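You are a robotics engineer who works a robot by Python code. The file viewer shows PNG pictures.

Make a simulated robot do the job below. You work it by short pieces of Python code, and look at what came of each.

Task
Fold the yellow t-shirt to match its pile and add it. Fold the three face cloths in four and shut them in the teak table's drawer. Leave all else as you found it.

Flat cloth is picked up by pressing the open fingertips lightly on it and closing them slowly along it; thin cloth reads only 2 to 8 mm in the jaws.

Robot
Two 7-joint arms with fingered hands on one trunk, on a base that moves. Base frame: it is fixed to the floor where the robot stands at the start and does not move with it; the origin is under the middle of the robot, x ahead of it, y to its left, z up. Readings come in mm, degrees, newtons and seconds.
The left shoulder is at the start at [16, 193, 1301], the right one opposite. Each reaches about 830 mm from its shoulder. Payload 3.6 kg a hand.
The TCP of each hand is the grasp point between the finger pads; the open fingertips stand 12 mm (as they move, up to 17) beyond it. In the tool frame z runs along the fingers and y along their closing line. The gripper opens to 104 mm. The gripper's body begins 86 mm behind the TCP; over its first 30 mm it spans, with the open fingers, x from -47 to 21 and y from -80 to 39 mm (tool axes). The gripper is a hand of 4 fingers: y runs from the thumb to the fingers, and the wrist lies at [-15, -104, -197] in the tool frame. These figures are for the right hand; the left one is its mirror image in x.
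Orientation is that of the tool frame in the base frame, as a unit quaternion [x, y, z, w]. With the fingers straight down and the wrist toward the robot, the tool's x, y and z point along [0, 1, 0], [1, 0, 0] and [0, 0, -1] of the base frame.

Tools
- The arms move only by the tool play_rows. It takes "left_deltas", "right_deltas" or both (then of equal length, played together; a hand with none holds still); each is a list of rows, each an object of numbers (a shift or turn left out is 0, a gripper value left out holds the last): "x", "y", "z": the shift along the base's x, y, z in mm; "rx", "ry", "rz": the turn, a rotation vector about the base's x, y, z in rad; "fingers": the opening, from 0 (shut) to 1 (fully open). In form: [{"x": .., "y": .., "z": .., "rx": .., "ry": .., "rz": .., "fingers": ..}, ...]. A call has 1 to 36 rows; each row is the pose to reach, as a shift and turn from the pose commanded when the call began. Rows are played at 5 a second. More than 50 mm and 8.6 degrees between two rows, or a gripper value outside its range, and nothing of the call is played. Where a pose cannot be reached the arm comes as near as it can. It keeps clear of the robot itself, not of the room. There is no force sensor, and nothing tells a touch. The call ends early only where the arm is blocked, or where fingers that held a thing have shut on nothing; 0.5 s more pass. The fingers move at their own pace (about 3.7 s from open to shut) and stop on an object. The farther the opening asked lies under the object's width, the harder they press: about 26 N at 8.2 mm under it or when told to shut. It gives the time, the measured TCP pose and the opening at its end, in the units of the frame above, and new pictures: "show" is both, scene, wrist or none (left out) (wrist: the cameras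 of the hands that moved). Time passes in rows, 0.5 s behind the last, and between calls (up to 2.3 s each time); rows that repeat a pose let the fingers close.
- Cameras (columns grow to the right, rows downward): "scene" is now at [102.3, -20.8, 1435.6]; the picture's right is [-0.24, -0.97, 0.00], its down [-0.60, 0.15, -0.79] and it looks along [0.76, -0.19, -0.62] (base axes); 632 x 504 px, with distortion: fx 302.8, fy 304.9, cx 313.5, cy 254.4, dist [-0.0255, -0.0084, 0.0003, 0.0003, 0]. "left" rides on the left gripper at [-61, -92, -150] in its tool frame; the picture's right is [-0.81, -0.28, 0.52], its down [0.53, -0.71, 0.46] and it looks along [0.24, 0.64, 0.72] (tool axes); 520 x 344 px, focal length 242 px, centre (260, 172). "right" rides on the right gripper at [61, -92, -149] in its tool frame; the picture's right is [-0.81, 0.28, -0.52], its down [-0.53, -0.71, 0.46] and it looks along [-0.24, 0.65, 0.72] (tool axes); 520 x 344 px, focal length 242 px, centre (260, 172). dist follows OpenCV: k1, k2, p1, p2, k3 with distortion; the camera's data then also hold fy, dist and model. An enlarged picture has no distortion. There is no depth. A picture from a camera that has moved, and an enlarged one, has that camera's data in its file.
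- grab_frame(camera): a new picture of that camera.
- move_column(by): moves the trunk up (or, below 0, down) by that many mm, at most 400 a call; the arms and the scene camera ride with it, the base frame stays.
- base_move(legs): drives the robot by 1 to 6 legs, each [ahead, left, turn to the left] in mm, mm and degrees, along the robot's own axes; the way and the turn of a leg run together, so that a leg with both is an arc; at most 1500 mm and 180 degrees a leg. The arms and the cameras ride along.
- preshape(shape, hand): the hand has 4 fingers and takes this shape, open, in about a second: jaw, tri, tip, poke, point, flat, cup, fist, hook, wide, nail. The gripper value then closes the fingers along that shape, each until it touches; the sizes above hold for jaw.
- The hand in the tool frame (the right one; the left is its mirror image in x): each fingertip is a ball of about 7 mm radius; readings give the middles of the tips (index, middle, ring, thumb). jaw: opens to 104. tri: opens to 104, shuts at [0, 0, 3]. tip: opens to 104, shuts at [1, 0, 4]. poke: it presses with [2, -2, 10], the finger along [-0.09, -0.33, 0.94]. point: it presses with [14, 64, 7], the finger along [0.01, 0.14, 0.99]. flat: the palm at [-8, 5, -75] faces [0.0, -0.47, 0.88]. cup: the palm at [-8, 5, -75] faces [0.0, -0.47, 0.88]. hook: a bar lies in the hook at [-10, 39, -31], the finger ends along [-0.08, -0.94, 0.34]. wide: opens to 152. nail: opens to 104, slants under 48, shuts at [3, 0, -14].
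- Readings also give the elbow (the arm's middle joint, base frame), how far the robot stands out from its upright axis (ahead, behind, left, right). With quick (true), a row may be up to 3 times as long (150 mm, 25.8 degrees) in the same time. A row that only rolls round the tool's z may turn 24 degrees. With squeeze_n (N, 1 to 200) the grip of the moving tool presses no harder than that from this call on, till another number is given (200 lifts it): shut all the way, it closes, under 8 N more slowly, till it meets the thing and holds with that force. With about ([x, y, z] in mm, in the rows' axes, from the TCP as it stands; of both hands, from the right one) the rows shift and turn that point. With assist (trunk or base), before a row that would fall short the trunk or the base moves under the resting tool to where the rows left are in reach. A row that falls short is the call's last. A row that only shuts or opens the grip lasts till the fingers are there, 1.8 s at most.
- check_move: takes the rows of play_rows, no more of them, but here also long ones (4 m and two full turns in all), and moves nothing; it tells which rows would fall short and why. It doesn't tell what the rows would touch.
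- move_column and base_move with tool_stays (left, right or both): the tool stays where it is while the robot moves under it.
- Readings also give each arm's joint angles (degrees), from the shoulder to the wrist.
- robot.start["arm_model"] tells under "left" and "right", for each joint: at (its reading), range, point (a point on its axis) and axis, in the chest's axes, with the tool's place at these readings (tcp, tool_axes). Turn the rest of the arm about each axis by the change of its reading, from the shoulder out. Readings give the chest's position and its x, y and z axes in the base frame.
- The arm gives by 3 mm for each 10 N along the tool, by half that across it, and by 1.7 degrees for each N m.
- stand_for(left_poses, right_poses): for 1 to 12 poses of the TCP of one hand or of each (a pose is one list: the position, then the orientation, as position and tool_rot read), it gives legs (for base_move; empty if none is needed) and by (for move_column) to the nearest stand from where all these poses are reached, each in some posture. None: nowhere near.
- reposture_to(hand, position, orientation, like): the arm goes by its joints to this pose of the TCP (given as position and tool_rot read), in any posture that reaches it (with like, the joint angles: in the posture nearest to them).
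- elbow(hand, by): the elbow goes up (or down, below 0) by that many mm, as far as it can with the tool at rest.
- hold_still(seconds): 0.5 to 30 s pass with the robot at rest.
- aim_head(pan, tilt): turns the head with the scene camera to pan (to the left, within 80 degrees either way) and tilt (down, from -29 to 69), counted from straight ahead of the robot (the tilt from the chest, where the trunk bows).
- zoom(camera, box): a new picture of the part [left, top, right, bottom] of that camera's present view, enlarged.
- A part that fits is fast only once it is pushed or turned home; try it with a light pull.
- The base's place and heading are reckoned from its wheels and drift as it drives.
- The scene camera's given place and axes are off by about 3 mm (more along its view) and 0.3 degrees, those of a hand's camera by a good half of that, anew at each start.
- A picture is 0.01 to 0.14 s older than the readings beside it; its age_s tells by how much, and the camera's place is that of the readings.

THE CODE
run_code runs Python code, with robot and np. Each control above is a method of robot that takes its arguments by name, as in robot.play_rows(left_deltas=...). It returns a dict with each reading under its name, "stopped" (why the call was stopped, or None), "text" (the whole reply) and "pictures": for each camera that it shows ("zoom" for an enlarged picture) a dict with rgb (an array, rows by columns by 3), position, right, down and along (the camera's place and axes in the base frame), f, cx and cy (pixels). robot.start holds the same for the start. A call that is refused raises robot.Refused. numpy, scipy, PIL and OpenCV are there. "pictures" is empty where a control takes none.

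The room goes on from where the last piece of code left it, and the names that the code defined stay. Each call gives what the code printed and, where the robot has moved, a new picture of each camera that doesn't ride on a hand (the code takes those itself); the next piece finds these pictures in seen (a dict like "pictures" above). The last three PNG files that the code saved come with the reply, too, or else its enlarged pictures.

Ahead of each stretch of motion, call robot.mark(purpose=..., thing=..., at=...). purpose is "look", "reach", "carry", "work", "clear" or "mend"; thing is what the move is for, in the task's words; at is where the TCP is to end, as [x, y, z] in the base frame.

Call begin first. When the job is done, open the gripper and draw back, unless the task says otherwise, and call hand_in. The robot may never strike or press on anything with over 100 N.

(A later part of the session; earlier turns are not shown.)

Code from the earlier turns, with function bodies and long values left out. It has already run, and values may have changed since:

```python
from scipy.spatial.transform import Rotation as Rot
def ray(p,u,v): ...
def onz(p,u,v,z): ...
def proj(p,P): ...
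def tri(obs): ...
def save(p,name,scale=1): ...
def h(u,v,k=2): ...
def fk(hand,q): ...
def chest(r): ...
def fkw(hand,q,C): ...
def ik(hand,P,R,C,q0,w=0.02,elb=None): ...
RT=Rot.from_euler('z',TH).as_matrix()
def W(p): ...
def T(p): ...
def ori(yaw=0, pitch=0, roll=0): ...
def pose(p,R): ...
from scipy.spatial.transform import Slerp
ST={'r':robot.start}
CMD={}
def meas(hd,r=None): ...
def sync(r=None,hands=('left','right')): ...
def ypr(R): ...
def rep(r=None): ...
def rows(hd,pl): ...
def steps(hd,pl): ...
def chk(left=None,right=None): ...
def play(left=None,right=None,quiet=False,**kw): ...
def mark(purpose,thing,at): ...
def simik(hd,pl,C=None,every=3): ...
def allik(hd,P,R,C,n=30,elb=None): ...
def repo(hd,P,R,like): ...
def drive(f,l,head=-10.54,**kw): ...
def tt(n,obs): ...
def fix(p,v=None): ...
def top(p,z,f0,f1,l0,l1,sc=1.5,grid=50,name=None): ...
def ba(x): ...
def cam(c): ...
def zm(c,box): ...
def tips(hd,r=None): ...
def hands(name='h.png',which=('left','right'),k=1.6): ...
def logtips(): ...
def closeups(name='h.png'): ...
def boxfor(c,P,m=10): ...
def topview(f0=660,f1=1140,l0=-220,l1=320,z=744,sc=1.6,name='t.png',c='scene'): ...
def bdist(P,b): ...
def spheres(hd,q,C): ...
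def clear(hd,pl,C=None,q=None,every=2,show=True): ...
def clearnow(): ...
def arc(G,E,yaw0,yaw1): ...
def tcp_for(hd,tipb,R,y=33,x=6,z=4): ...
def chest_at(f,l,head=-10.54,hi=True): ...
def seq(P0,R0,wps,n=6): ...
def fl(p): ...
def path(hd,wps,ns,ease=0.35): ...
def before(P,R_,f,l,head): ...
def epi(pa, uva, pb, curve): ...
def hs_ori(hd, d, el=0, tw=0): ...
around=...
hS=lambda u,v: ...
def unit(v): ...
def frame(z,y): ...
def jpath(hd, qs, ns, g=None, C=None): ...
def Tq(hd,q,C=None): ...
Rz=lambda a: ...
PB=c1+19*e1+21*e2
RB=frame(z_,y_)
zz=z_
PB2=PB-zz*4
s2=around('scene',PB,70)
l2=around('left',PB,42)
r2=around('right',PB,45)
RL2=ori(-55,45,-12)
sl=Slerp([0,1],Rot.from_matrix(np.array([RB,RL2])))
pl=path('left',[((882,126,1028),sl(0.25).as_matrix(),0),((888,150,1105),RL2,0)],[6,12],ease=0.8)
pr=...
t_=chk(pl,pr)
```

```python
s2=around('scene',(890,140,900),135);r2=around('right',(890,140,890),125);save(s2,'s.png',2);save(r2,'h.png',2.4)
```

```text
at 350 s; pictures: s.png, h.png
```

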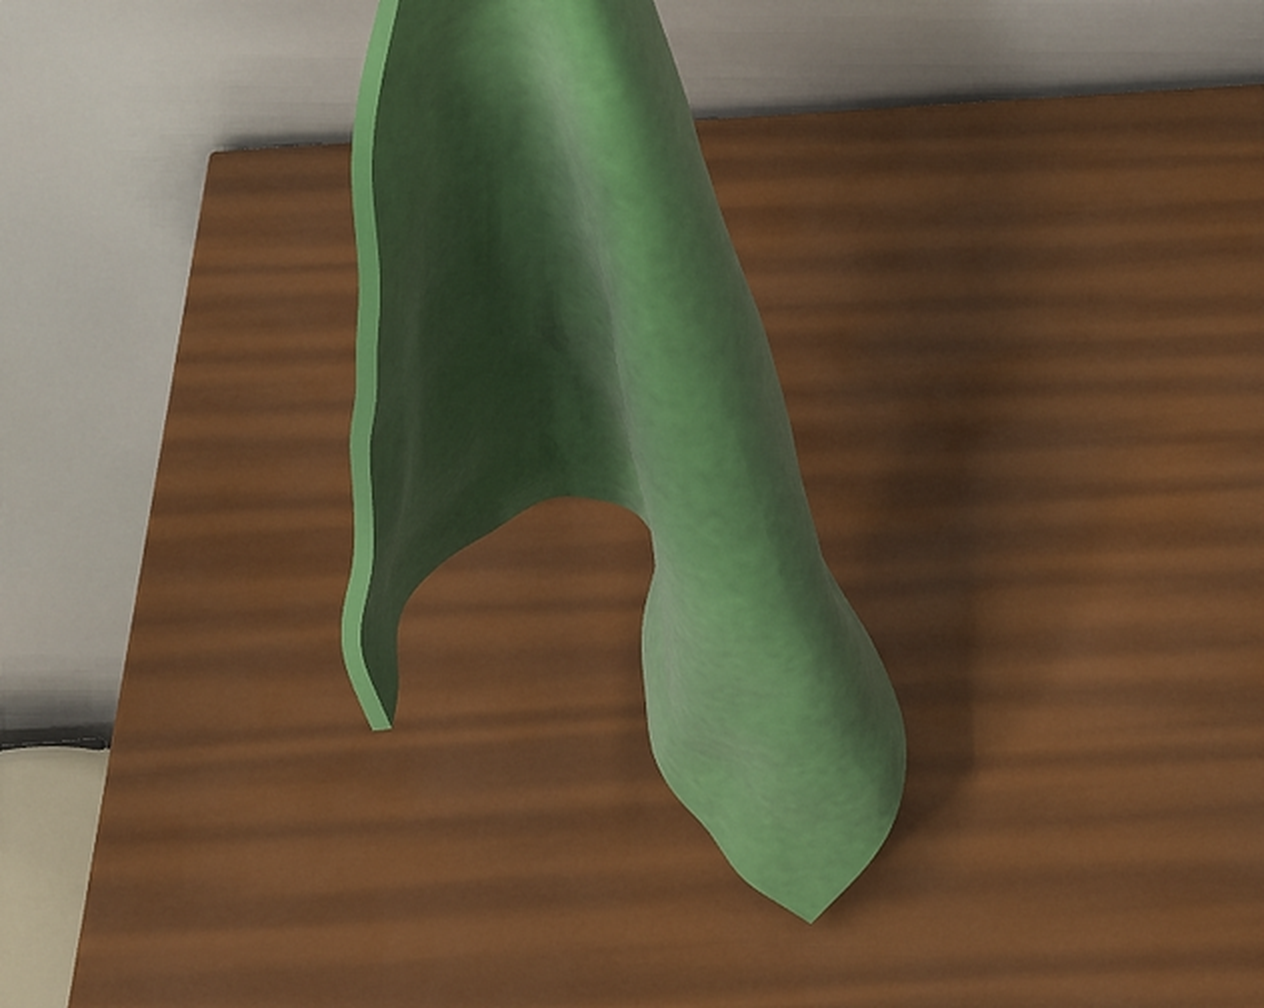

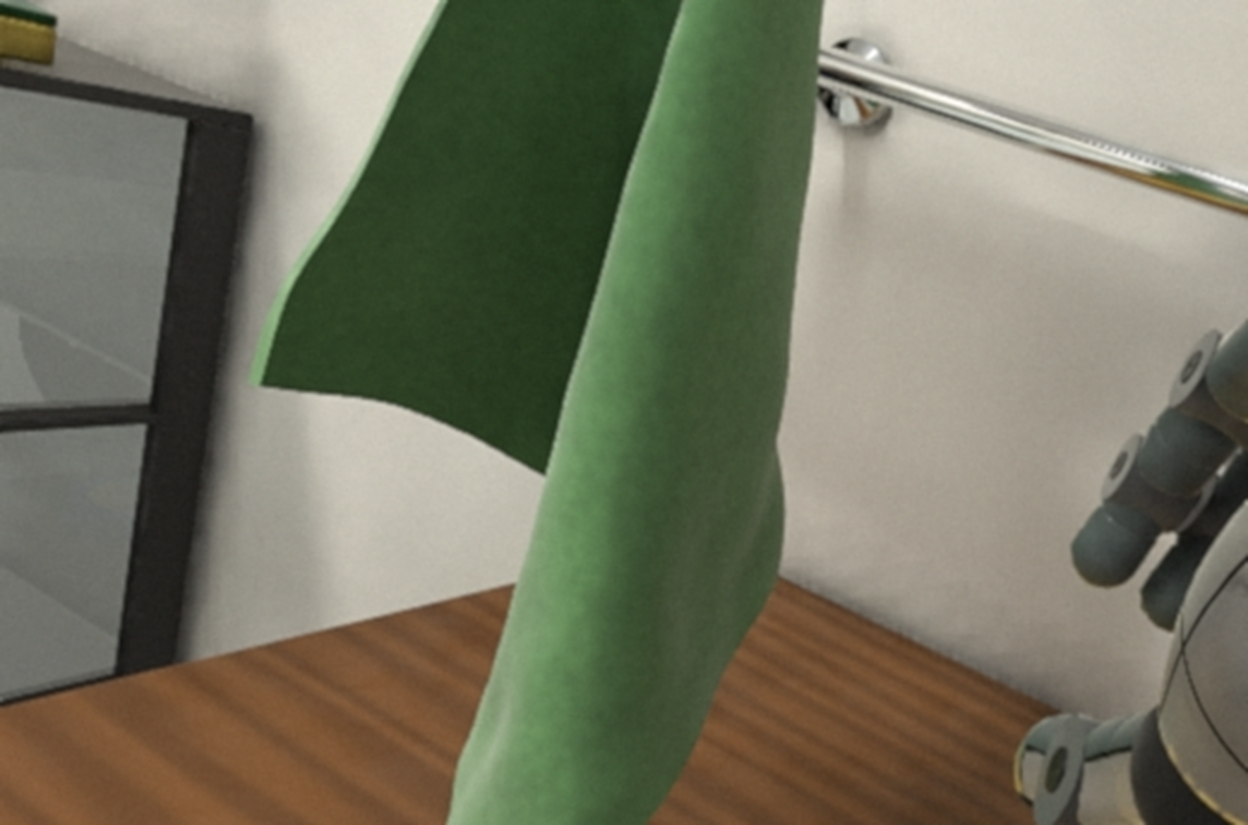

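```python
Cn=tt('Cn',[(s2,*h(381,728)),(r2,*h(257,385,2.4))])
eAB=[h(u,v,2.4) for u,v in [(257,385),(270,320),(295,270),(340,205),(385,110),(440,0)]]
eAD=[h(u,v,2.4) for u,v in [(262,386),(330,393),(400,405),(470,435),(545,473)]]
for uv in [(362,685),(352,630),(362,560),(360,440),(368,300)]: print('AB',uv,epi(s2,h(*uv),r2,eAB))
for uv in [(397,690),(398,630),(420,582),(480,540),(560,497)]: print('AD',uv,epi(s2,h(*uv),r2,eAD))
C=chest(ST['r'])
for P_,R_ in [((900,135,1100),ori(-5,48,-12)),((900,135,1100),ori(5,48,-12)),((910,135,1100),ori(0,52,-12))]:
    q,e,pts=ik('left',W(P_),RT@R_,C,[25,15,-15,135,-10,-50,10]);print(q.round(),round(e,1),T(pts[3]))
pl=jpath('left',[q],[20])
for i in range(0,20,2): print(i,pl[i][0].round(),(pl[i][1]@[0,0,1]).round(2),(pl[i][1]@[0,1,0]).round(2))
```

```text
Cn [822.1 198.5 890.9] [0.2 0.2]
AB (362, 685) (array([824. , 200.1, 906. ]), 0.0)
AB (352, 630) (array([828.3, 199.8, 921.5]), 0.1)
AB (362, 560) (array([832.6, 194.2, 941.7]), 0.1)
AB (360, 440) (array([838.2, 188.6, 976.3]), 0.2)
AB (368, 300) (array([849.8, 187.3, 997.6]), 6.3)
AD (397, 690) (array([831.9, 196. , 890. ]), 0.0)
AD (398, 630) (array([850.4, 198. , 885.9]), 0.1)
AD (420, 582) (array([867.5, 195.1, 880. ]), 0.1)
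AD (480, 540) (array([884.2, 182.9, 871.9]), 0.1)
AD (560, 497) (array([888.7, 165.5, 873.8]), 5.1)
[ 26.   4. -17. 139.  -7. -58.  18.] 0.0 [518.  297.7 938. ]
[ 23.  -6. -21. 138. -25. -58.  19.] 0.0 [499.4 241.6 938.3]
[ 23.  -1. -18. 136. -17. -51.  18.] 0.0 [501.5 270.6 935.6]
0 [ 879.  121. 1096.] [ 0.2 -0.7 -0.7] [ 0.3 -0.6  0.7]
2 [ 857.   64. 1085.] [ 0.2 -0.7 -0.7] [ 0.2 -0.7  0.7]
4 [ 833.   12. 1087.] [ 0.3 -0.7 -0.7] [ 0.1 -0.7  0.7]
6 [ 813.  -32. 1102.] [ 0.3 -0.7 -0.6] [ 0.  -0.6  0.8]
8 [ 802.  -62. 1127.] [ 0.4 -0.8 -0.5] [-0.  -0.6  0.8]
10 [ 805.  -74. 1157.] [ 0.5 -0.8 -0.4] [ 0.  -0.5  0.9]
12 [ 823.  -64. 1183.] [ 0.6 -0.7 -0.4] [ 0.1 -0.4  0.9]
14 [ 853.  -31. 1193.] [ 0.7 -0.6 -0.3] [ 0.2 -0.3  0.9]
16 [ 886.   23. 1178.] [ 0.8 -0.5 -0.4] [ 0.3 -0.2  0.9]
18 [ 908.   95. 1133.] [ 0.8 -0.3 -0.5] [ 0.5 -0.1  0.8]
at 350 s; pictures: none, as the robot has not moved
```

```python
L0=CMD['left'][0].copy()
q0=np.array(ST['r']['left_joint angles'],float);q1=q0.copy();q1[5]-=32
R1=Tq('left',q1)[1]@Tq('left',q0)[1].T@CMD['left'][1];print((R1@[0,0,1]).round(2),(R1@[0,1,0]).round(2))
pl=path('left',[((900,125,1100),ori(-8,48,-12),0)],[12]);chk(pl);simik('left',pl,every=4)
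pl=path('left',[((895,140,1100),R1,0),((905,120,1100),ori(-5,45,-12),0)],[5,10]);chk(pl);simik('left',pl,every=2)
e1=unit(np.array([828.3,199.8,921.5])-Cn);e2=unit(np.array([850.4,198,885.9])-Cn);PA0=Cn+20*e1+20*e2;print(e1,e2,PA0)
for da in (35,47):
    PAp=np.array([900,125,1100])+Rz(da)@(PA0-L0);y_=Rz(da+10)@np.array([0,-1,0.]);z_=Rz(da+10)@unit((0.9,0,-0.35));RA=frame(z_,y_);print(PAp)
    pr=path('right',[(PAp-z_*90,RA,0.22),(PAp,RA,0.22)],[14,6]);chk(None,pr);clear('right',pr[:14]);clear('right',pr)
```

```text
[ 0.3 -0.3 -0.9] [ 0.7 -0.6  0.5]
left rows 12 max step (np.float64(2.7), np.float64(3.9))
every row is in reach
0 [ 108.   69. -103.  119.   38.    8.   51.] 0.0 elb [ 617.2  558.3 1232.9]
4 [ 62.  64. -53. 130.  14. -21.  64.] 0.0 elb [ 597.   548.7 1139.6]
8 [ 53.  52. -48. 137.  -3. -47.  70.] 0.0 elb [ 606.9  511.5 1083.1]
11 [ 52.  42. -50. 138. -15. -65.  69.] 0.0 elb [ 619.5  467.6 1045. ]
left rows 15 max step (np.float64(3.0), np.float64(6.4))
every row is in reach
0 [ 117.   68. -111.  120.   34.    4.   58.] 0.0 elb [ 622.   555.7 1252.1]
2 [ 116.   66. -105.  127.   32.  -18.   63.] 0.0 elb [ 630.6  550.3 1253.4]
4 [ 119.   60. -104.  131.   33.  -40.   68.] 0.0 elb [ 656.6  530.6 1266.6]
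6 [ 113.   59. -100.  134.   21.  -47.   78.] 0.0 elb [ 661.3  527.6 1250.8]
8 [108.  58. -98. 136.  11. -54.  87.] 0.0 elb [ 668.9  520.8 1235.9]
10 [104.  55. -97. 137.   3. -63.  93.] 0.0 elb [ 678.6  510.7 1221.2]
12 [100.  51. -96. 137.  -5. -71.  98.] 0.0 elb [ 689.2  497.4 1205.9]
14 [ 97.  48. -96. 137. -11. -80. 101.] 0.0 elb [ 699.6  481.6 1190.1]
[0.2 0.  1. ] [ 1.  -0.  -0.2] [845.8 199.  907. ]
[837.3 140.9 902. ]
right rows 20 max step (np.float64(18.6), np.float64(5.0))
every row is in reach
right ikerr 0.0 q [-19 -21 -17 129   2 -23  46] elb [ 281.   35. 1004.] {}
right ikerr 0.0 q [ -5 -21 -22 110 -30 -19  80] elb [345.  32. 973.] {}
[835.4 127.5 902. ]
right rows 20 max step (np.float64(18.3), np.float64(4.6))
every row is in reach
right ikerr 0.0 q [ -8  -5 -11 130  21 -34  45] elb [311. -53. 959.] {}
right ikerr 0.0 q [ -1 -16 -15 114  13 -27  42] elb [356.   1. 958.] {}
at 353 s; pictures: scene
```

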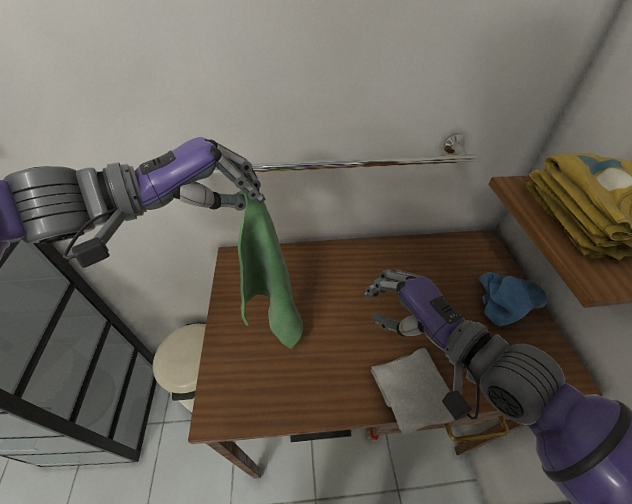

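```python
da=55;L1=np.array([912,125,1102.])
PAp=L1+Rz(da)@(PA0-L0);y_=Rz(da+8)@np.array([0,-1,0.]);z_=Rz(da+8)@unit((0.9,0,-0.35));RA=frame(z_,y_);print(PAp)
pl=path('left',[(L1,ori(0,50,-12),0)],[17],ease=1.0)
pr=path('right',[(PAp-z_*110,RA,0.22)],[17],ease=0.8)
t_=chk(pl,pr);clear('right',pr);clear('left',pl)
if 'every row' in t_:
    mark('reach','green face cloth',PAp);play(pl,pr);hands()
```

```text
[847.7 118.5 904. ]
left rows 17 max step (np.float64(3.1), np.float64(3.2))
right rows 17 max step (np.float64(5.5), np.float64(3.6))
every row is in reach
right ikerr 0.0 q [ -2   8  -8 129  31 -37  50] elb [ 340. -130.  948.] {}
left ikerr 0.0 q [ 54  36 -53 136 -25 -74  70] elb [ 633.  440. 1033.] {}
t 359.2 stopped None base [398.2  96.8] -14.9 chest [ 427.2   96.8 1251.7] out [530.0, 260.0, 380.0, 300.0]
  left [ 912.4  123.8 1102.9] err [ 0.4 -1.2  0.9] ypr [ -0.1  50.  -11.8] w 0.0 elb [592.5 391.  980. ] q [ 41  25 -39 136 -24 -68  53]
  right [800.7  27.3 944.8] err [-0.4  0.2  0.9] ypr [-27.1  -0.3  69. ] w 22.0 elb [ 342.3 -144.8  948. ] q [ -1  11 -10 130  29 -36  55]
at 359 s; pictures: scene, h.png
```

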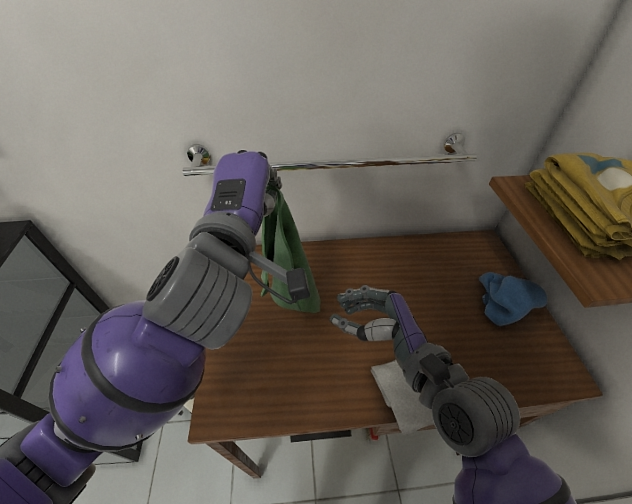

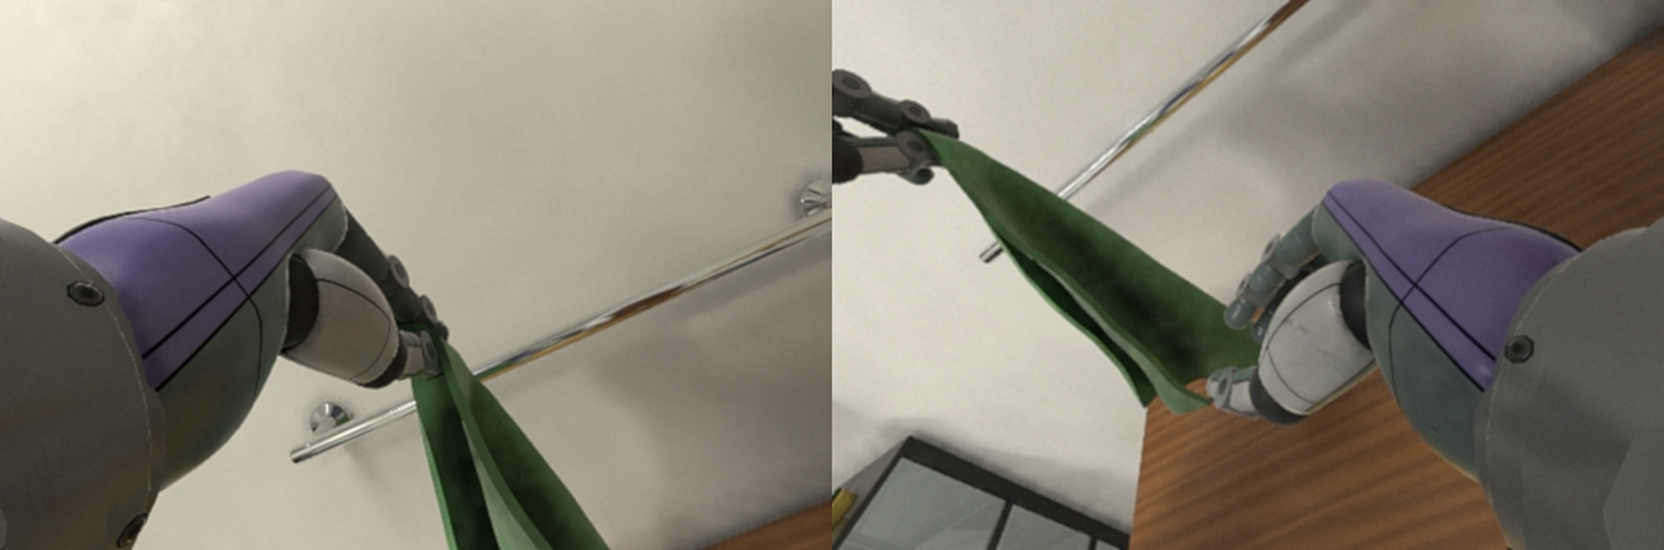

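```python
s2=around('scene',PAp,95);r2=around('right',PAp,65);save(s2,'s.png',1.6);save(r2,'h.png',2)
```

```text
at 360 s; pictures: s.png, h.png
```

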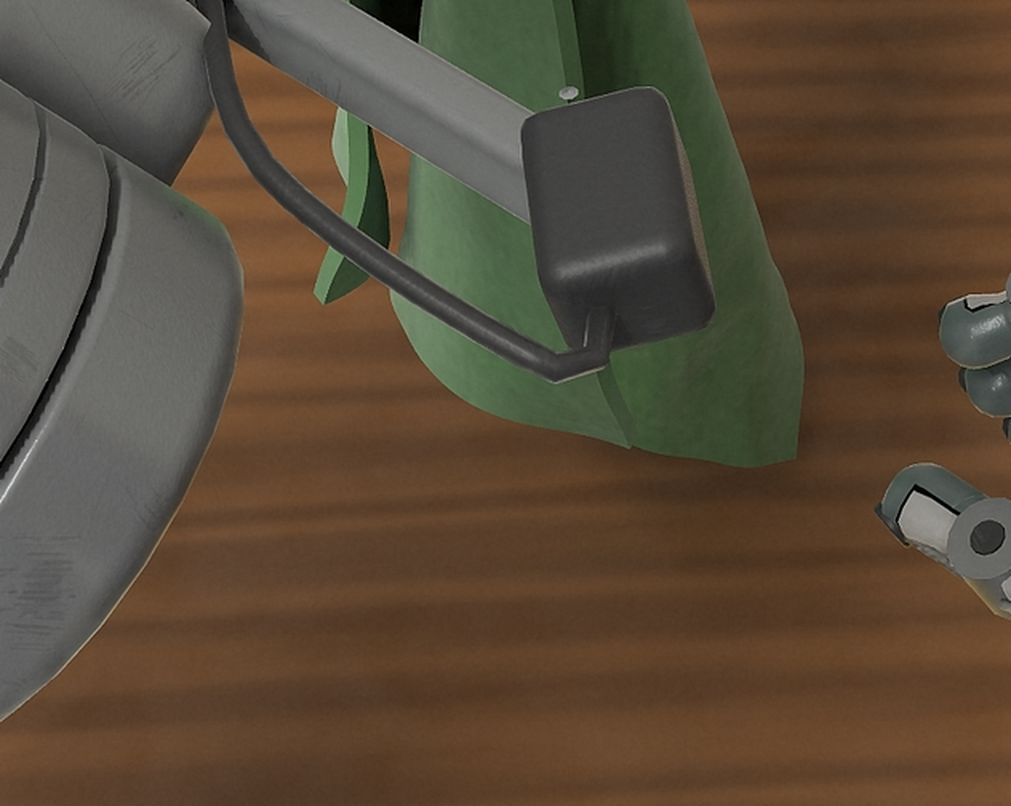

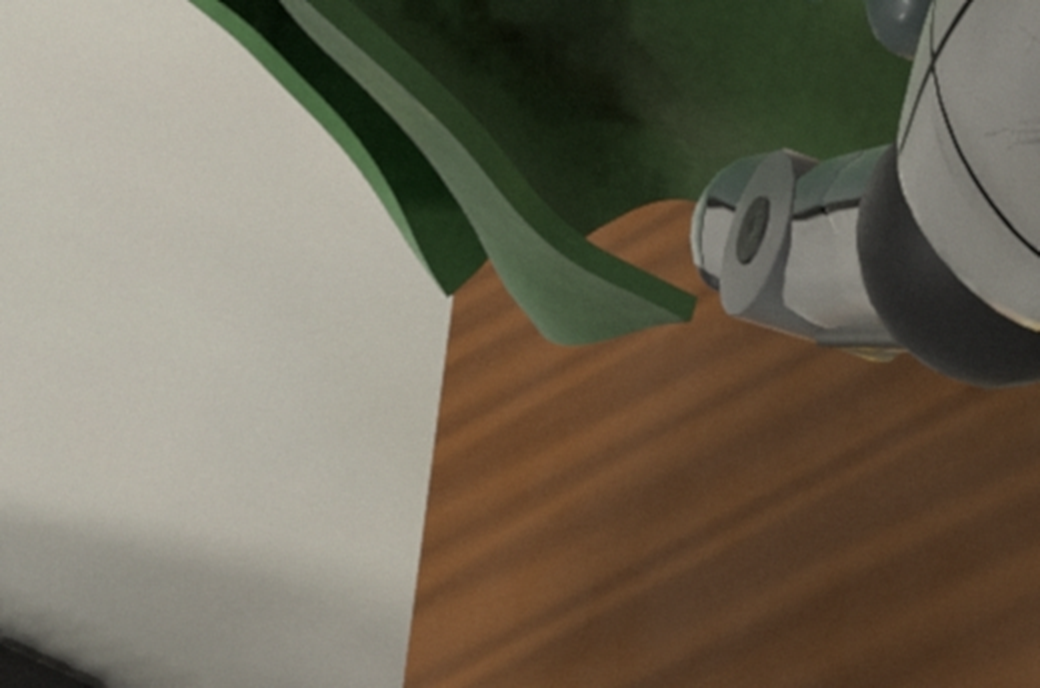

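```python
A=tt('A',[(s2,*h(630,443,1.6)),(r2,*h(693,310))])
eAB=[h(u,v) for u,v in [(693,310),(640,283),(570,245),(510,185),(440,105),(320,0)]]
eAD=[h(u,v) for u,v in [(690,322),(630,335),(570,346),(545,335)]]
for uv in [(612,390),(572,60)]: print('AB',uv,epi(s2,h(*uv,1.6),r2,eAB))
for uv in [(580,433),(520,423),(460,398)]: print('AD',uv,epi(s2,h(*uv,1.6),r2,eAD))
s3=around('scene',A,60);r3=around('right',A,45);save(s3,'s.png',1.6);save(r3,'h.png',2)
```

```text
A [837.2  93.9 886.7] [1. 1.]
AB (612, 390) (array([838.7,  97.5, 904.5]), 0.1)
AB (572, 60) (array([870.6, 106.2, 966.1]), 9.2)
AD (580, 433) (array([837.9, 105.2, 889.4]), 0.0)
AD (520, 423) (array([841.7, 118.2, 890. ]), 0.5)
AD (460, 398) (array([859.3, 133. , 873.9]), 0.2)
at 360 s; pictures: s.png, h.png
```

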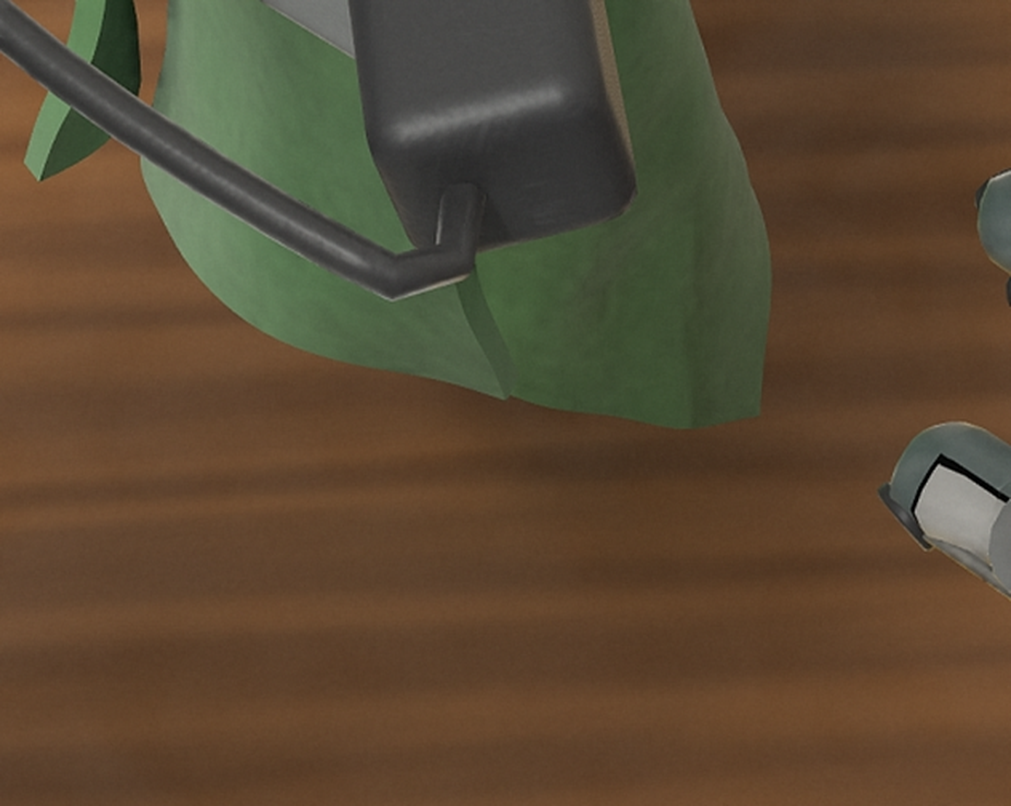

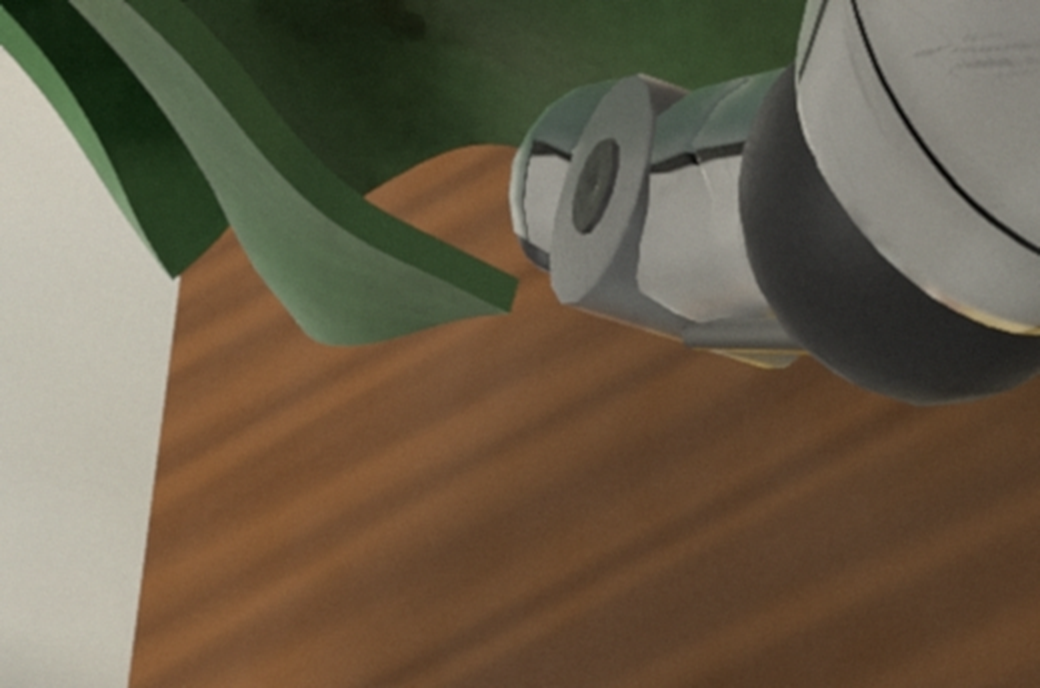

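```python
PA=np.array([846,117.5,906.]);y_=unit((0.94,-0.33,-0.03));z_=unit(np.array([0.32,0.89,-0.33]));z_=unit(z_-y_*(z_@y_));RA=frame(z_,y_)
pr=path('right',[(PA-z_*48,RA,0.22),(PA,RA,0.22)],[4,5],ease=0.6)
if 'every row' in chk(None,pr):
    mark('reach','green face cloth',PA);play(None,pr)
    save(np.hstack([around('right',PA,40)['rgb'],cam('left')['rgb']]),'h.png',1.5);save(around('scene',PA,70),'s.png',1.4)
```

```text
right rows 9 max step (np.float64(18.2), np.float64(2.0))
every row is in reach
t 362.2 stopped None base [398.2  96.8] -14.9 chest [ 426.9   97.  1252.6] out [530.0, 260.0, 380.0, 300.0]
  left [ 912.4  124.  1102.7] err [ 0.4 -1.   0.7] ypr [ -0.2  50.  -11.7] w 0.0 elb [591.3 391.8 981. ] q [ 41  25 -39 136 -24 -67  53]
  right [845.8 118.3 906.9] err [-0.2  0.8  0.9] ypr [-19.5  -1.7  70.8] w 22.0 elb [ 417.9 -135.8  935. ] q [ 13  10 -25 111  25 -29  60]
at 363 s; pictures: scene, h.png, s.png
```

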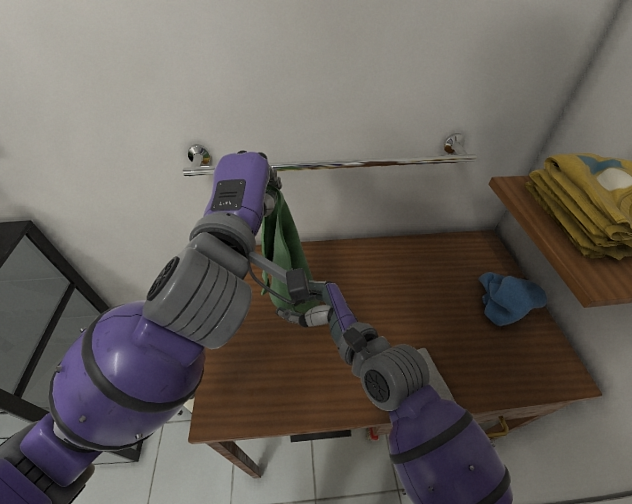

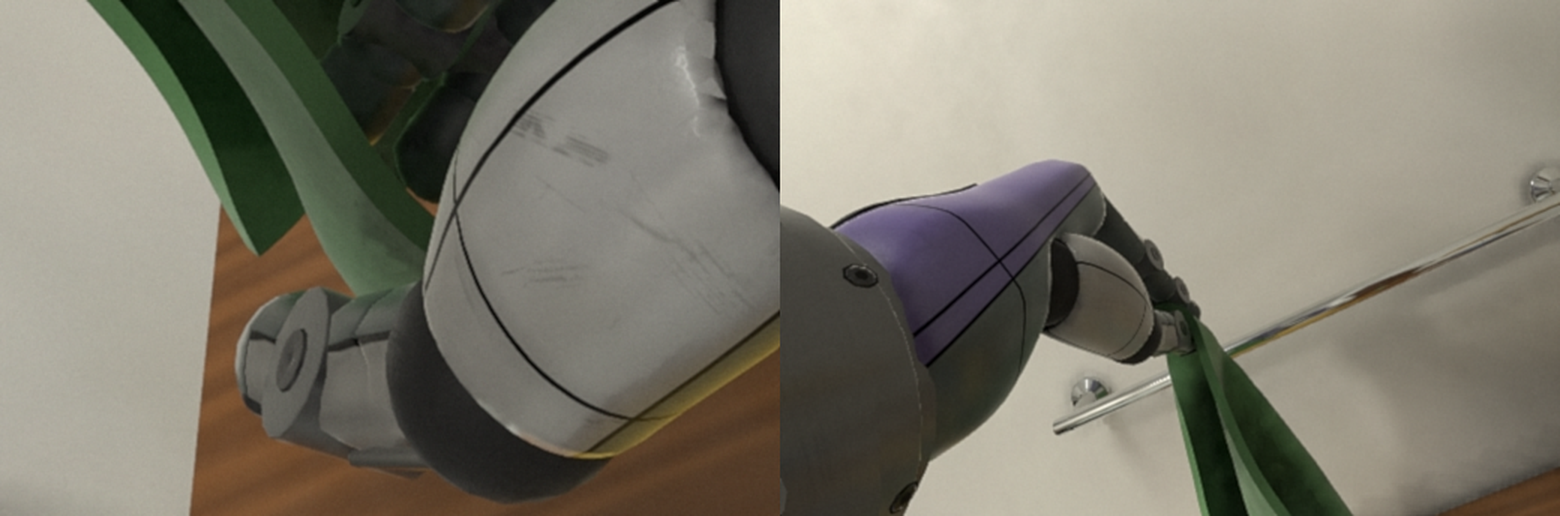

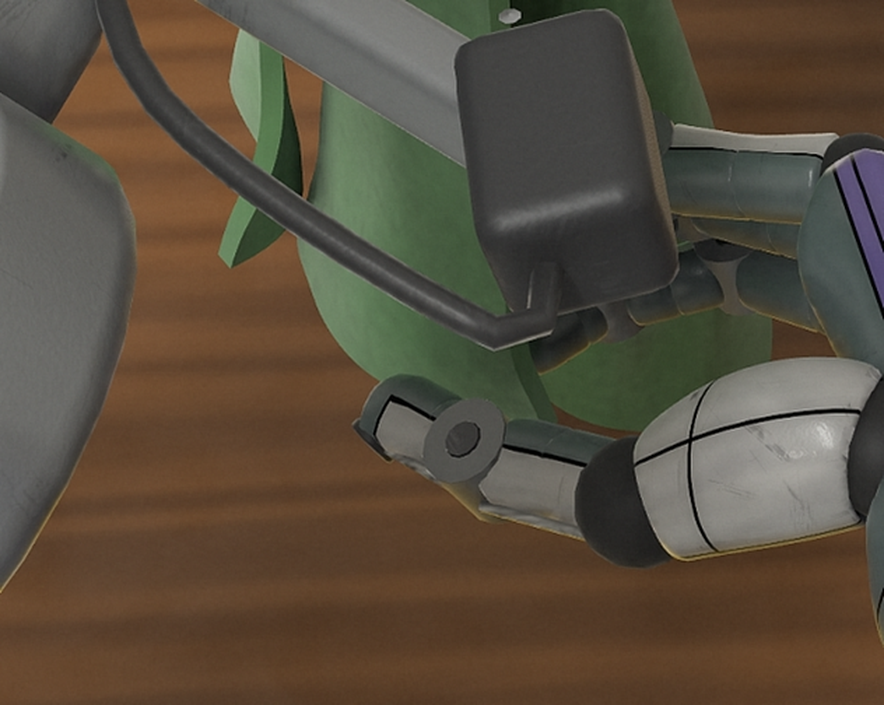

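```python
mark('work','green face cloth',PA)
play(None,[(PA,RA,0.0)])
save(around('scene',PA,70),'s.png',1.2)
RLs=ori(-20,42,0);RRs=ori(14,42,0)
def spread(Lend,Rend,n=15):
    L0,R0=CMD['left'][0],CMD['right'][0];Lend=np.array(Lend,float);Rend=np.array(Rend,float)
    d0=L0-R0;d1=Lend-Rend;m0=(L0+R0)/2;m1=(Lend+Rend)/2
    rv=np.cross(unit(d0),unit(d1));ang=np.arctan2(np.linalg.norm(rv),unit(d0)@unit(d1));rv=unit(rv)
    sL=Slerp([0,1],Rot.from_matrix(np.array([CMD['left'][1],RLs])));sR=Slerp([0,1],Rot.from_matrix(np.array([CMD['right'][1],RRs])))
    pl=[];pr=[]
    for i in range(1,n+1):
        u=i/n;u=0.35*u+0.65*(3*u*u-2*u**3)
        d=Rot.from_rotvec(rv*ang*u).apply(unit(d0))*(np.linalg.norm(d0)*(1-u)+np.linalg.norm(d1)*u-8*np.sin(np.pi*u));m=m0+(m1-m0)*u
        pl.append((m+d/2,sL(u).as_matrix(),0.0));pr.append((m-d/2,sR(u).as_matrix(),0.0))
    return pl,pr
pl,pr=spread((818,229,998),(818,21,998),16)
t_=chk(pl,pr);clear('right',pr);clear('left',pl)
```

```text
t 364.6 stopped None base [398.2  96.8] -14.9 chest [ 426.9   97.  1252.6] out [530.0, 260.0, 380.0, 300.0]
  left [ 912.4  123.9 1102.6] err [ 0.4 -1.1  0.6] ypr [ -0.3  50.1 -11.7] w 0.0 elb [591.3 391.8 981. ] q [ 41  25 -39 136 -24 -67  53]
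  right [846.  117.9 907.2] err [0.  0.4 1.2] ypr [-19.5  -1.7  70.8] w 0.0 elb [ 417.9 -135.8  935. ] q [ 13  10 -25 111  26 -29  60]
left rows 16 max step (np.float64(15.2), np.float64(1.3))
right rows 16 max step (np.float64(12.0), np.float64(6.4))
left hand would fall short: row 9, 10, 11, 12, 13, 14, 15, 16 (row 9: joint 4 at its end (1 is at the shoulder); short by 16.0 mm and 1.0 degrees; the last pose is in reach with the trunk moved by 50.0 mm; with assist the robot looks for a place from which the rows are in reach)
right ikerr 0.0 q [ 12  22 -30 140 -16 -48  29] elb [ 408. -200.  951.] {}
left ikerr 14.8 q [ 70  76 -97 142 -44 -57 105] elb [ 560.  576. 1175.] {}
at 365 s; pictures: scene, s.png
```

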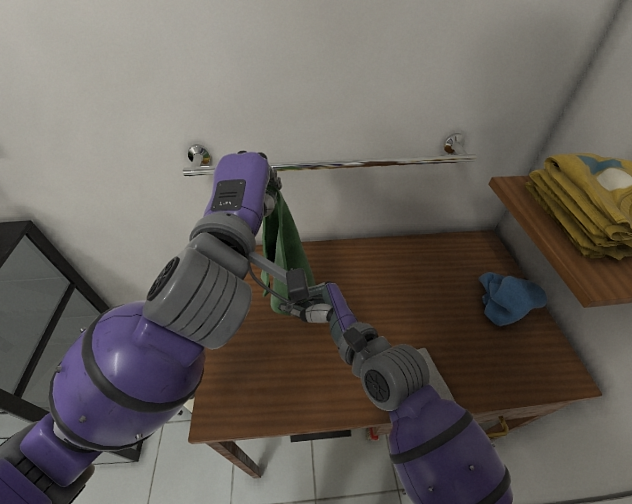

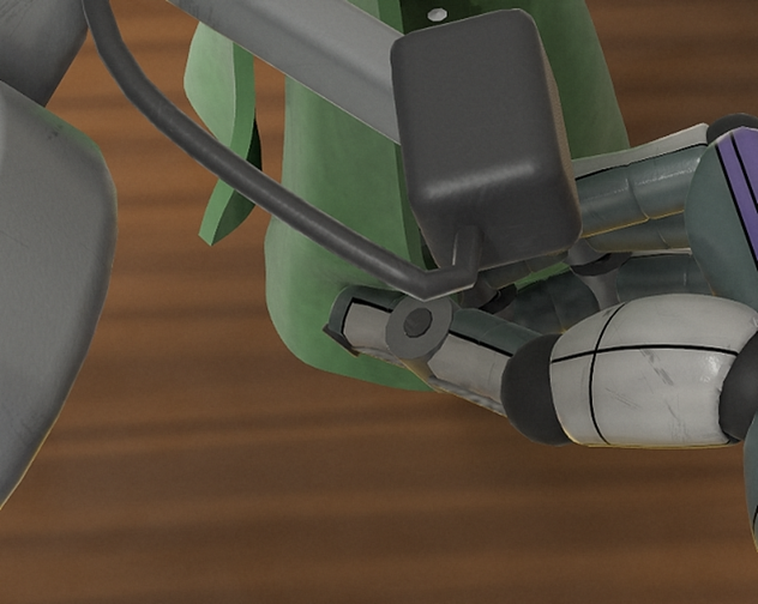

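```python
RLs=ori(-24,54,-5);RRs=ori(14,46,0)
pl,pr=spread((825,229,996),(825,21,996),16)
t_=chk(pl,pr);clear('right',pr);clear('left',pl);simik('left',pl)
if 'every row' in t_:
    mark('work','green face cloth',(825,125,996));play(pl,pr);hands()
```

```text
left rows 16 max step (np.float64(15.0), np.float64(1.6))
right rows 16 max step (np.float64(11.8), np.float64(6.4))
every row is in reach
right ikerr 0.0 q [  9  20 -28 138 -18 -40  28] elb [ 395. -190.  949.] {}
left ikerr 0.0 q [ -8  43  -5 134 -35  -9  71] elb [ 394.  504. 1029.] {}
0 [ 40.  26. -38. 136. -24. -66.  54.] 0.0 elb [586.2 400.7 982.2]
3 [ 35.  34. -34. 139. -20. -60.  57.] 0.0 elb [563.  442.2 993.4]
6 [ 25.  44. -28. 141. -20. -47.  63.] 0.0 elb [ 519.7  492.3 1016.1]
9 [ 10.  50. -18. 140. -26. -32.  70.] 0.0 elb [ 467.4  520.2 1035.9]
12 [ -2.  47. -10. 137. -33. -18.  73.] 0.0 elb [ 420.8  517.2 1036.1]
15 [ -8.  43.  -6. 134. -37.  -9.  73.] 0.0 elb [ 395.1  505.5 1030. ]
t 368.5 stopped None base [398.2  96.8] -14.9 chest [ 427.    96.8 1252.3] out [450.0, 260.0, 490.0, 360.0]
  left [825.5 227.9 996.8] err [ 0.5 -1.1  0.8] ypr [-24.1  53.8  -4.6] w 0.0 elb [ 399.5  509.7 1033. ] q [ -7  45  -7 134 -40 -10  77]
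  right [824.6  21.5 997.1] err [-0.4  0.5  1.1] ypr [14.1 46.2 -0.1] w 0.0 elb [ 392.9 -187.3  948. ] q [  9  20 -27 138 -18 -40  28]
at 368 s; pictures: scene, h.png
```

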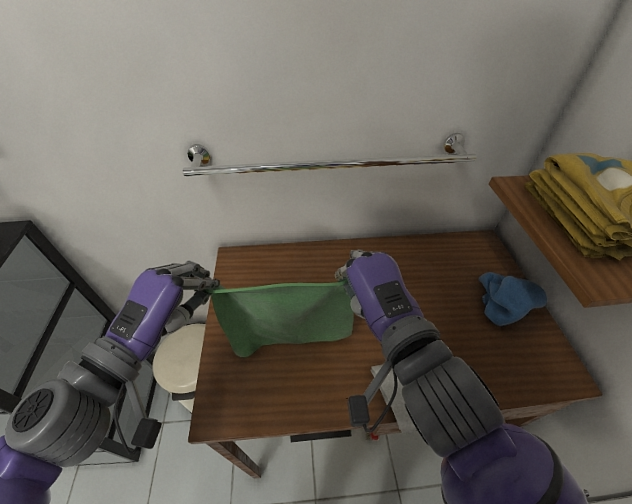

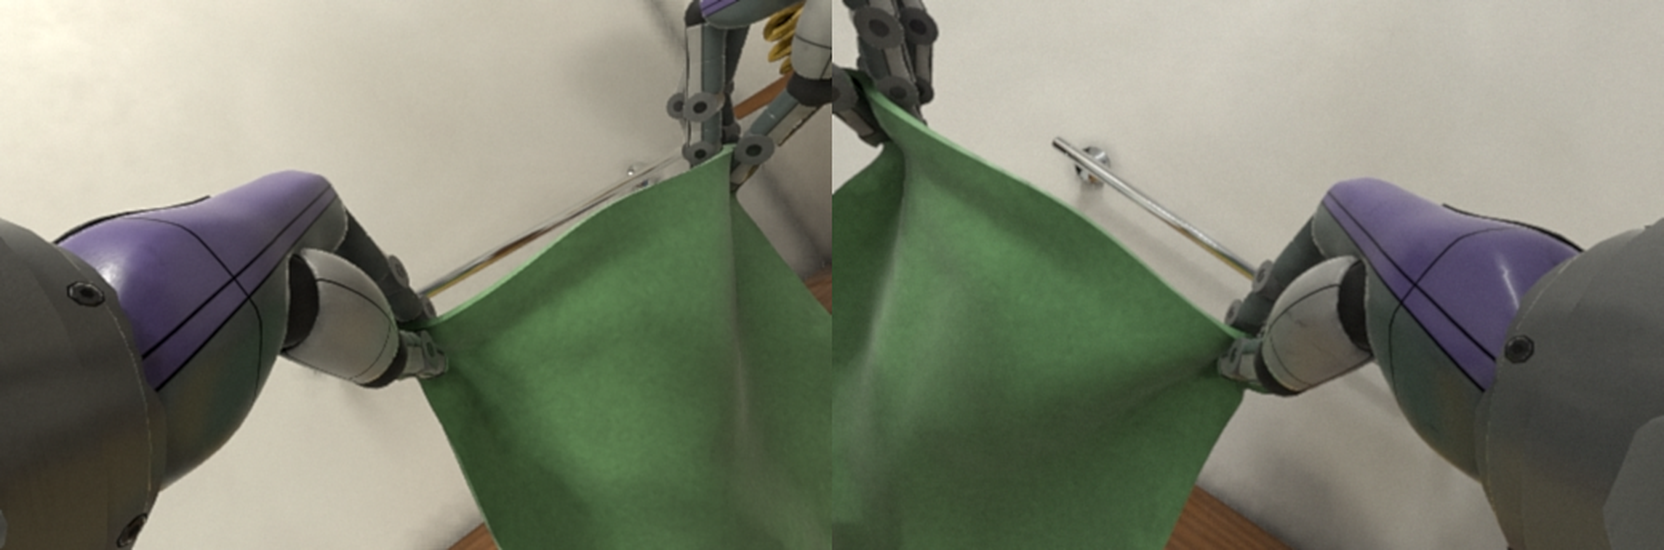

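```python
a,b=hands();s2=around('scene',(835,125,860),150);save(s2,'s.png',1.5)
```

```text
at 370 s; pictures: h.png, s.png
```

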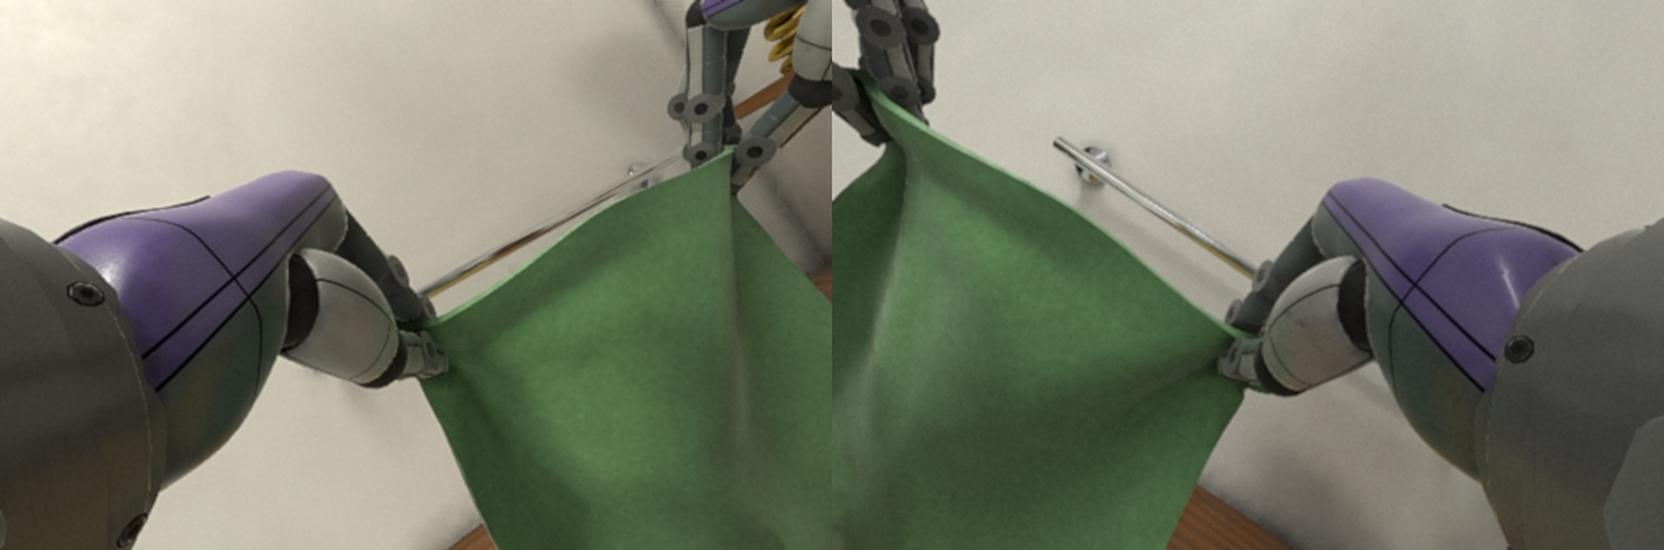

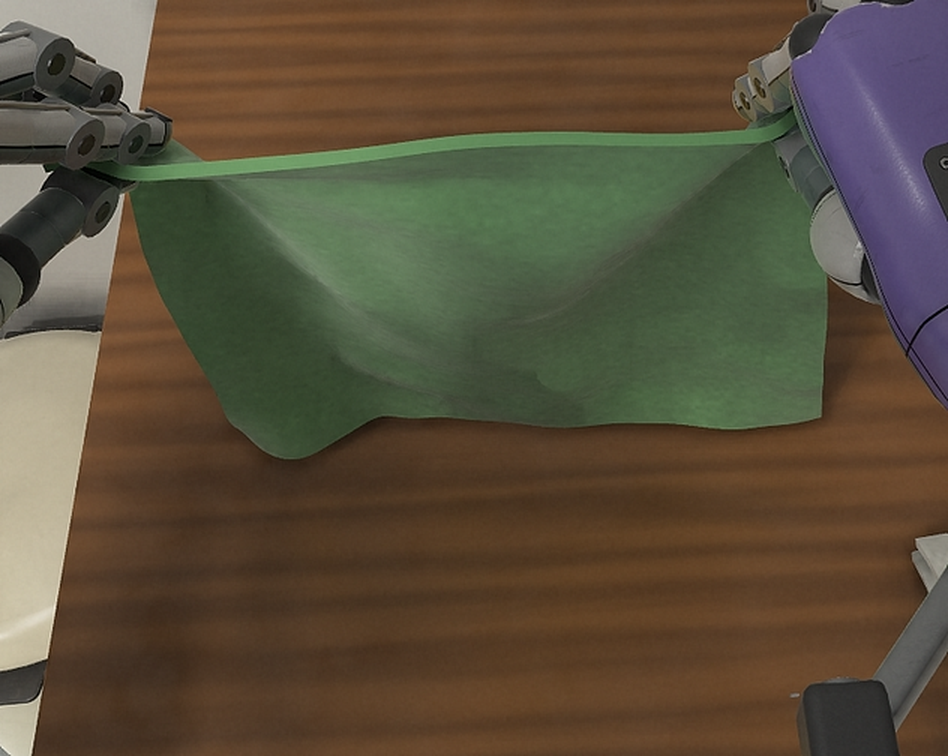

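```python
fz=[(852,964),(915,900),(1036,816)];ns=[4,5,8]
pl=path('left',[((f,232,z),ori(-24,p,-3),0) for (f,z),p in zip(fz,(50,42,34))],ns,ease=0.5)
pr=path('right',[((f,18,z),ori(14,p,0),0) for (f,z),p in zip(fz,(44,40,34))],ns,ease=0.5)
t_=chk(pl,pr);clear('right',pr);clear('left',pl)
if 'every row' in t_:
    mark('work','green face cloth',(1036,125,816));play(pl,pr);hands();q=topview(760,1100,-50,300,744,2.4)
```

```text
left rows 17 max step (np.float64(21.4), np.float64(1.6))
right rows 17 max step (np.float64(21.4), np.float64(0.8))
every row is in reach
right ikerr 0.0 q [ 45   9 -33  68  -8 -16  29] elb [ 581. -140.  973.] {}
left ikerr 0.0 q [ 51  37 -52  71 -21  -2  73] elb [ 622.  445. 1028.] {}
t 374.7 stopped None base [398.2  96.8] -14.9 chest [ 427.    96.9 1252.1] out [670.0, 260.0, 440.0, 300.0]
  left [1037.   230.6  816.9] err [ 1.  -1.4  0.9] ypr [-24.4  34.1  -2.6] w 0.0 elb [ 622.2  444.3 1027. ] q [ 51  37 -52  71 -17  -2  69]
  right [1036.1   18.5  817.3] err [0.1 0.5 1.3] ypr [13.9 34.1  0.1] w 0.0 elb [ 580.3 -139.2  973. ] q [ 45   9 -32  68  -7 -16  29]
at 375 s; pictures: scene, h.png, t.png
```

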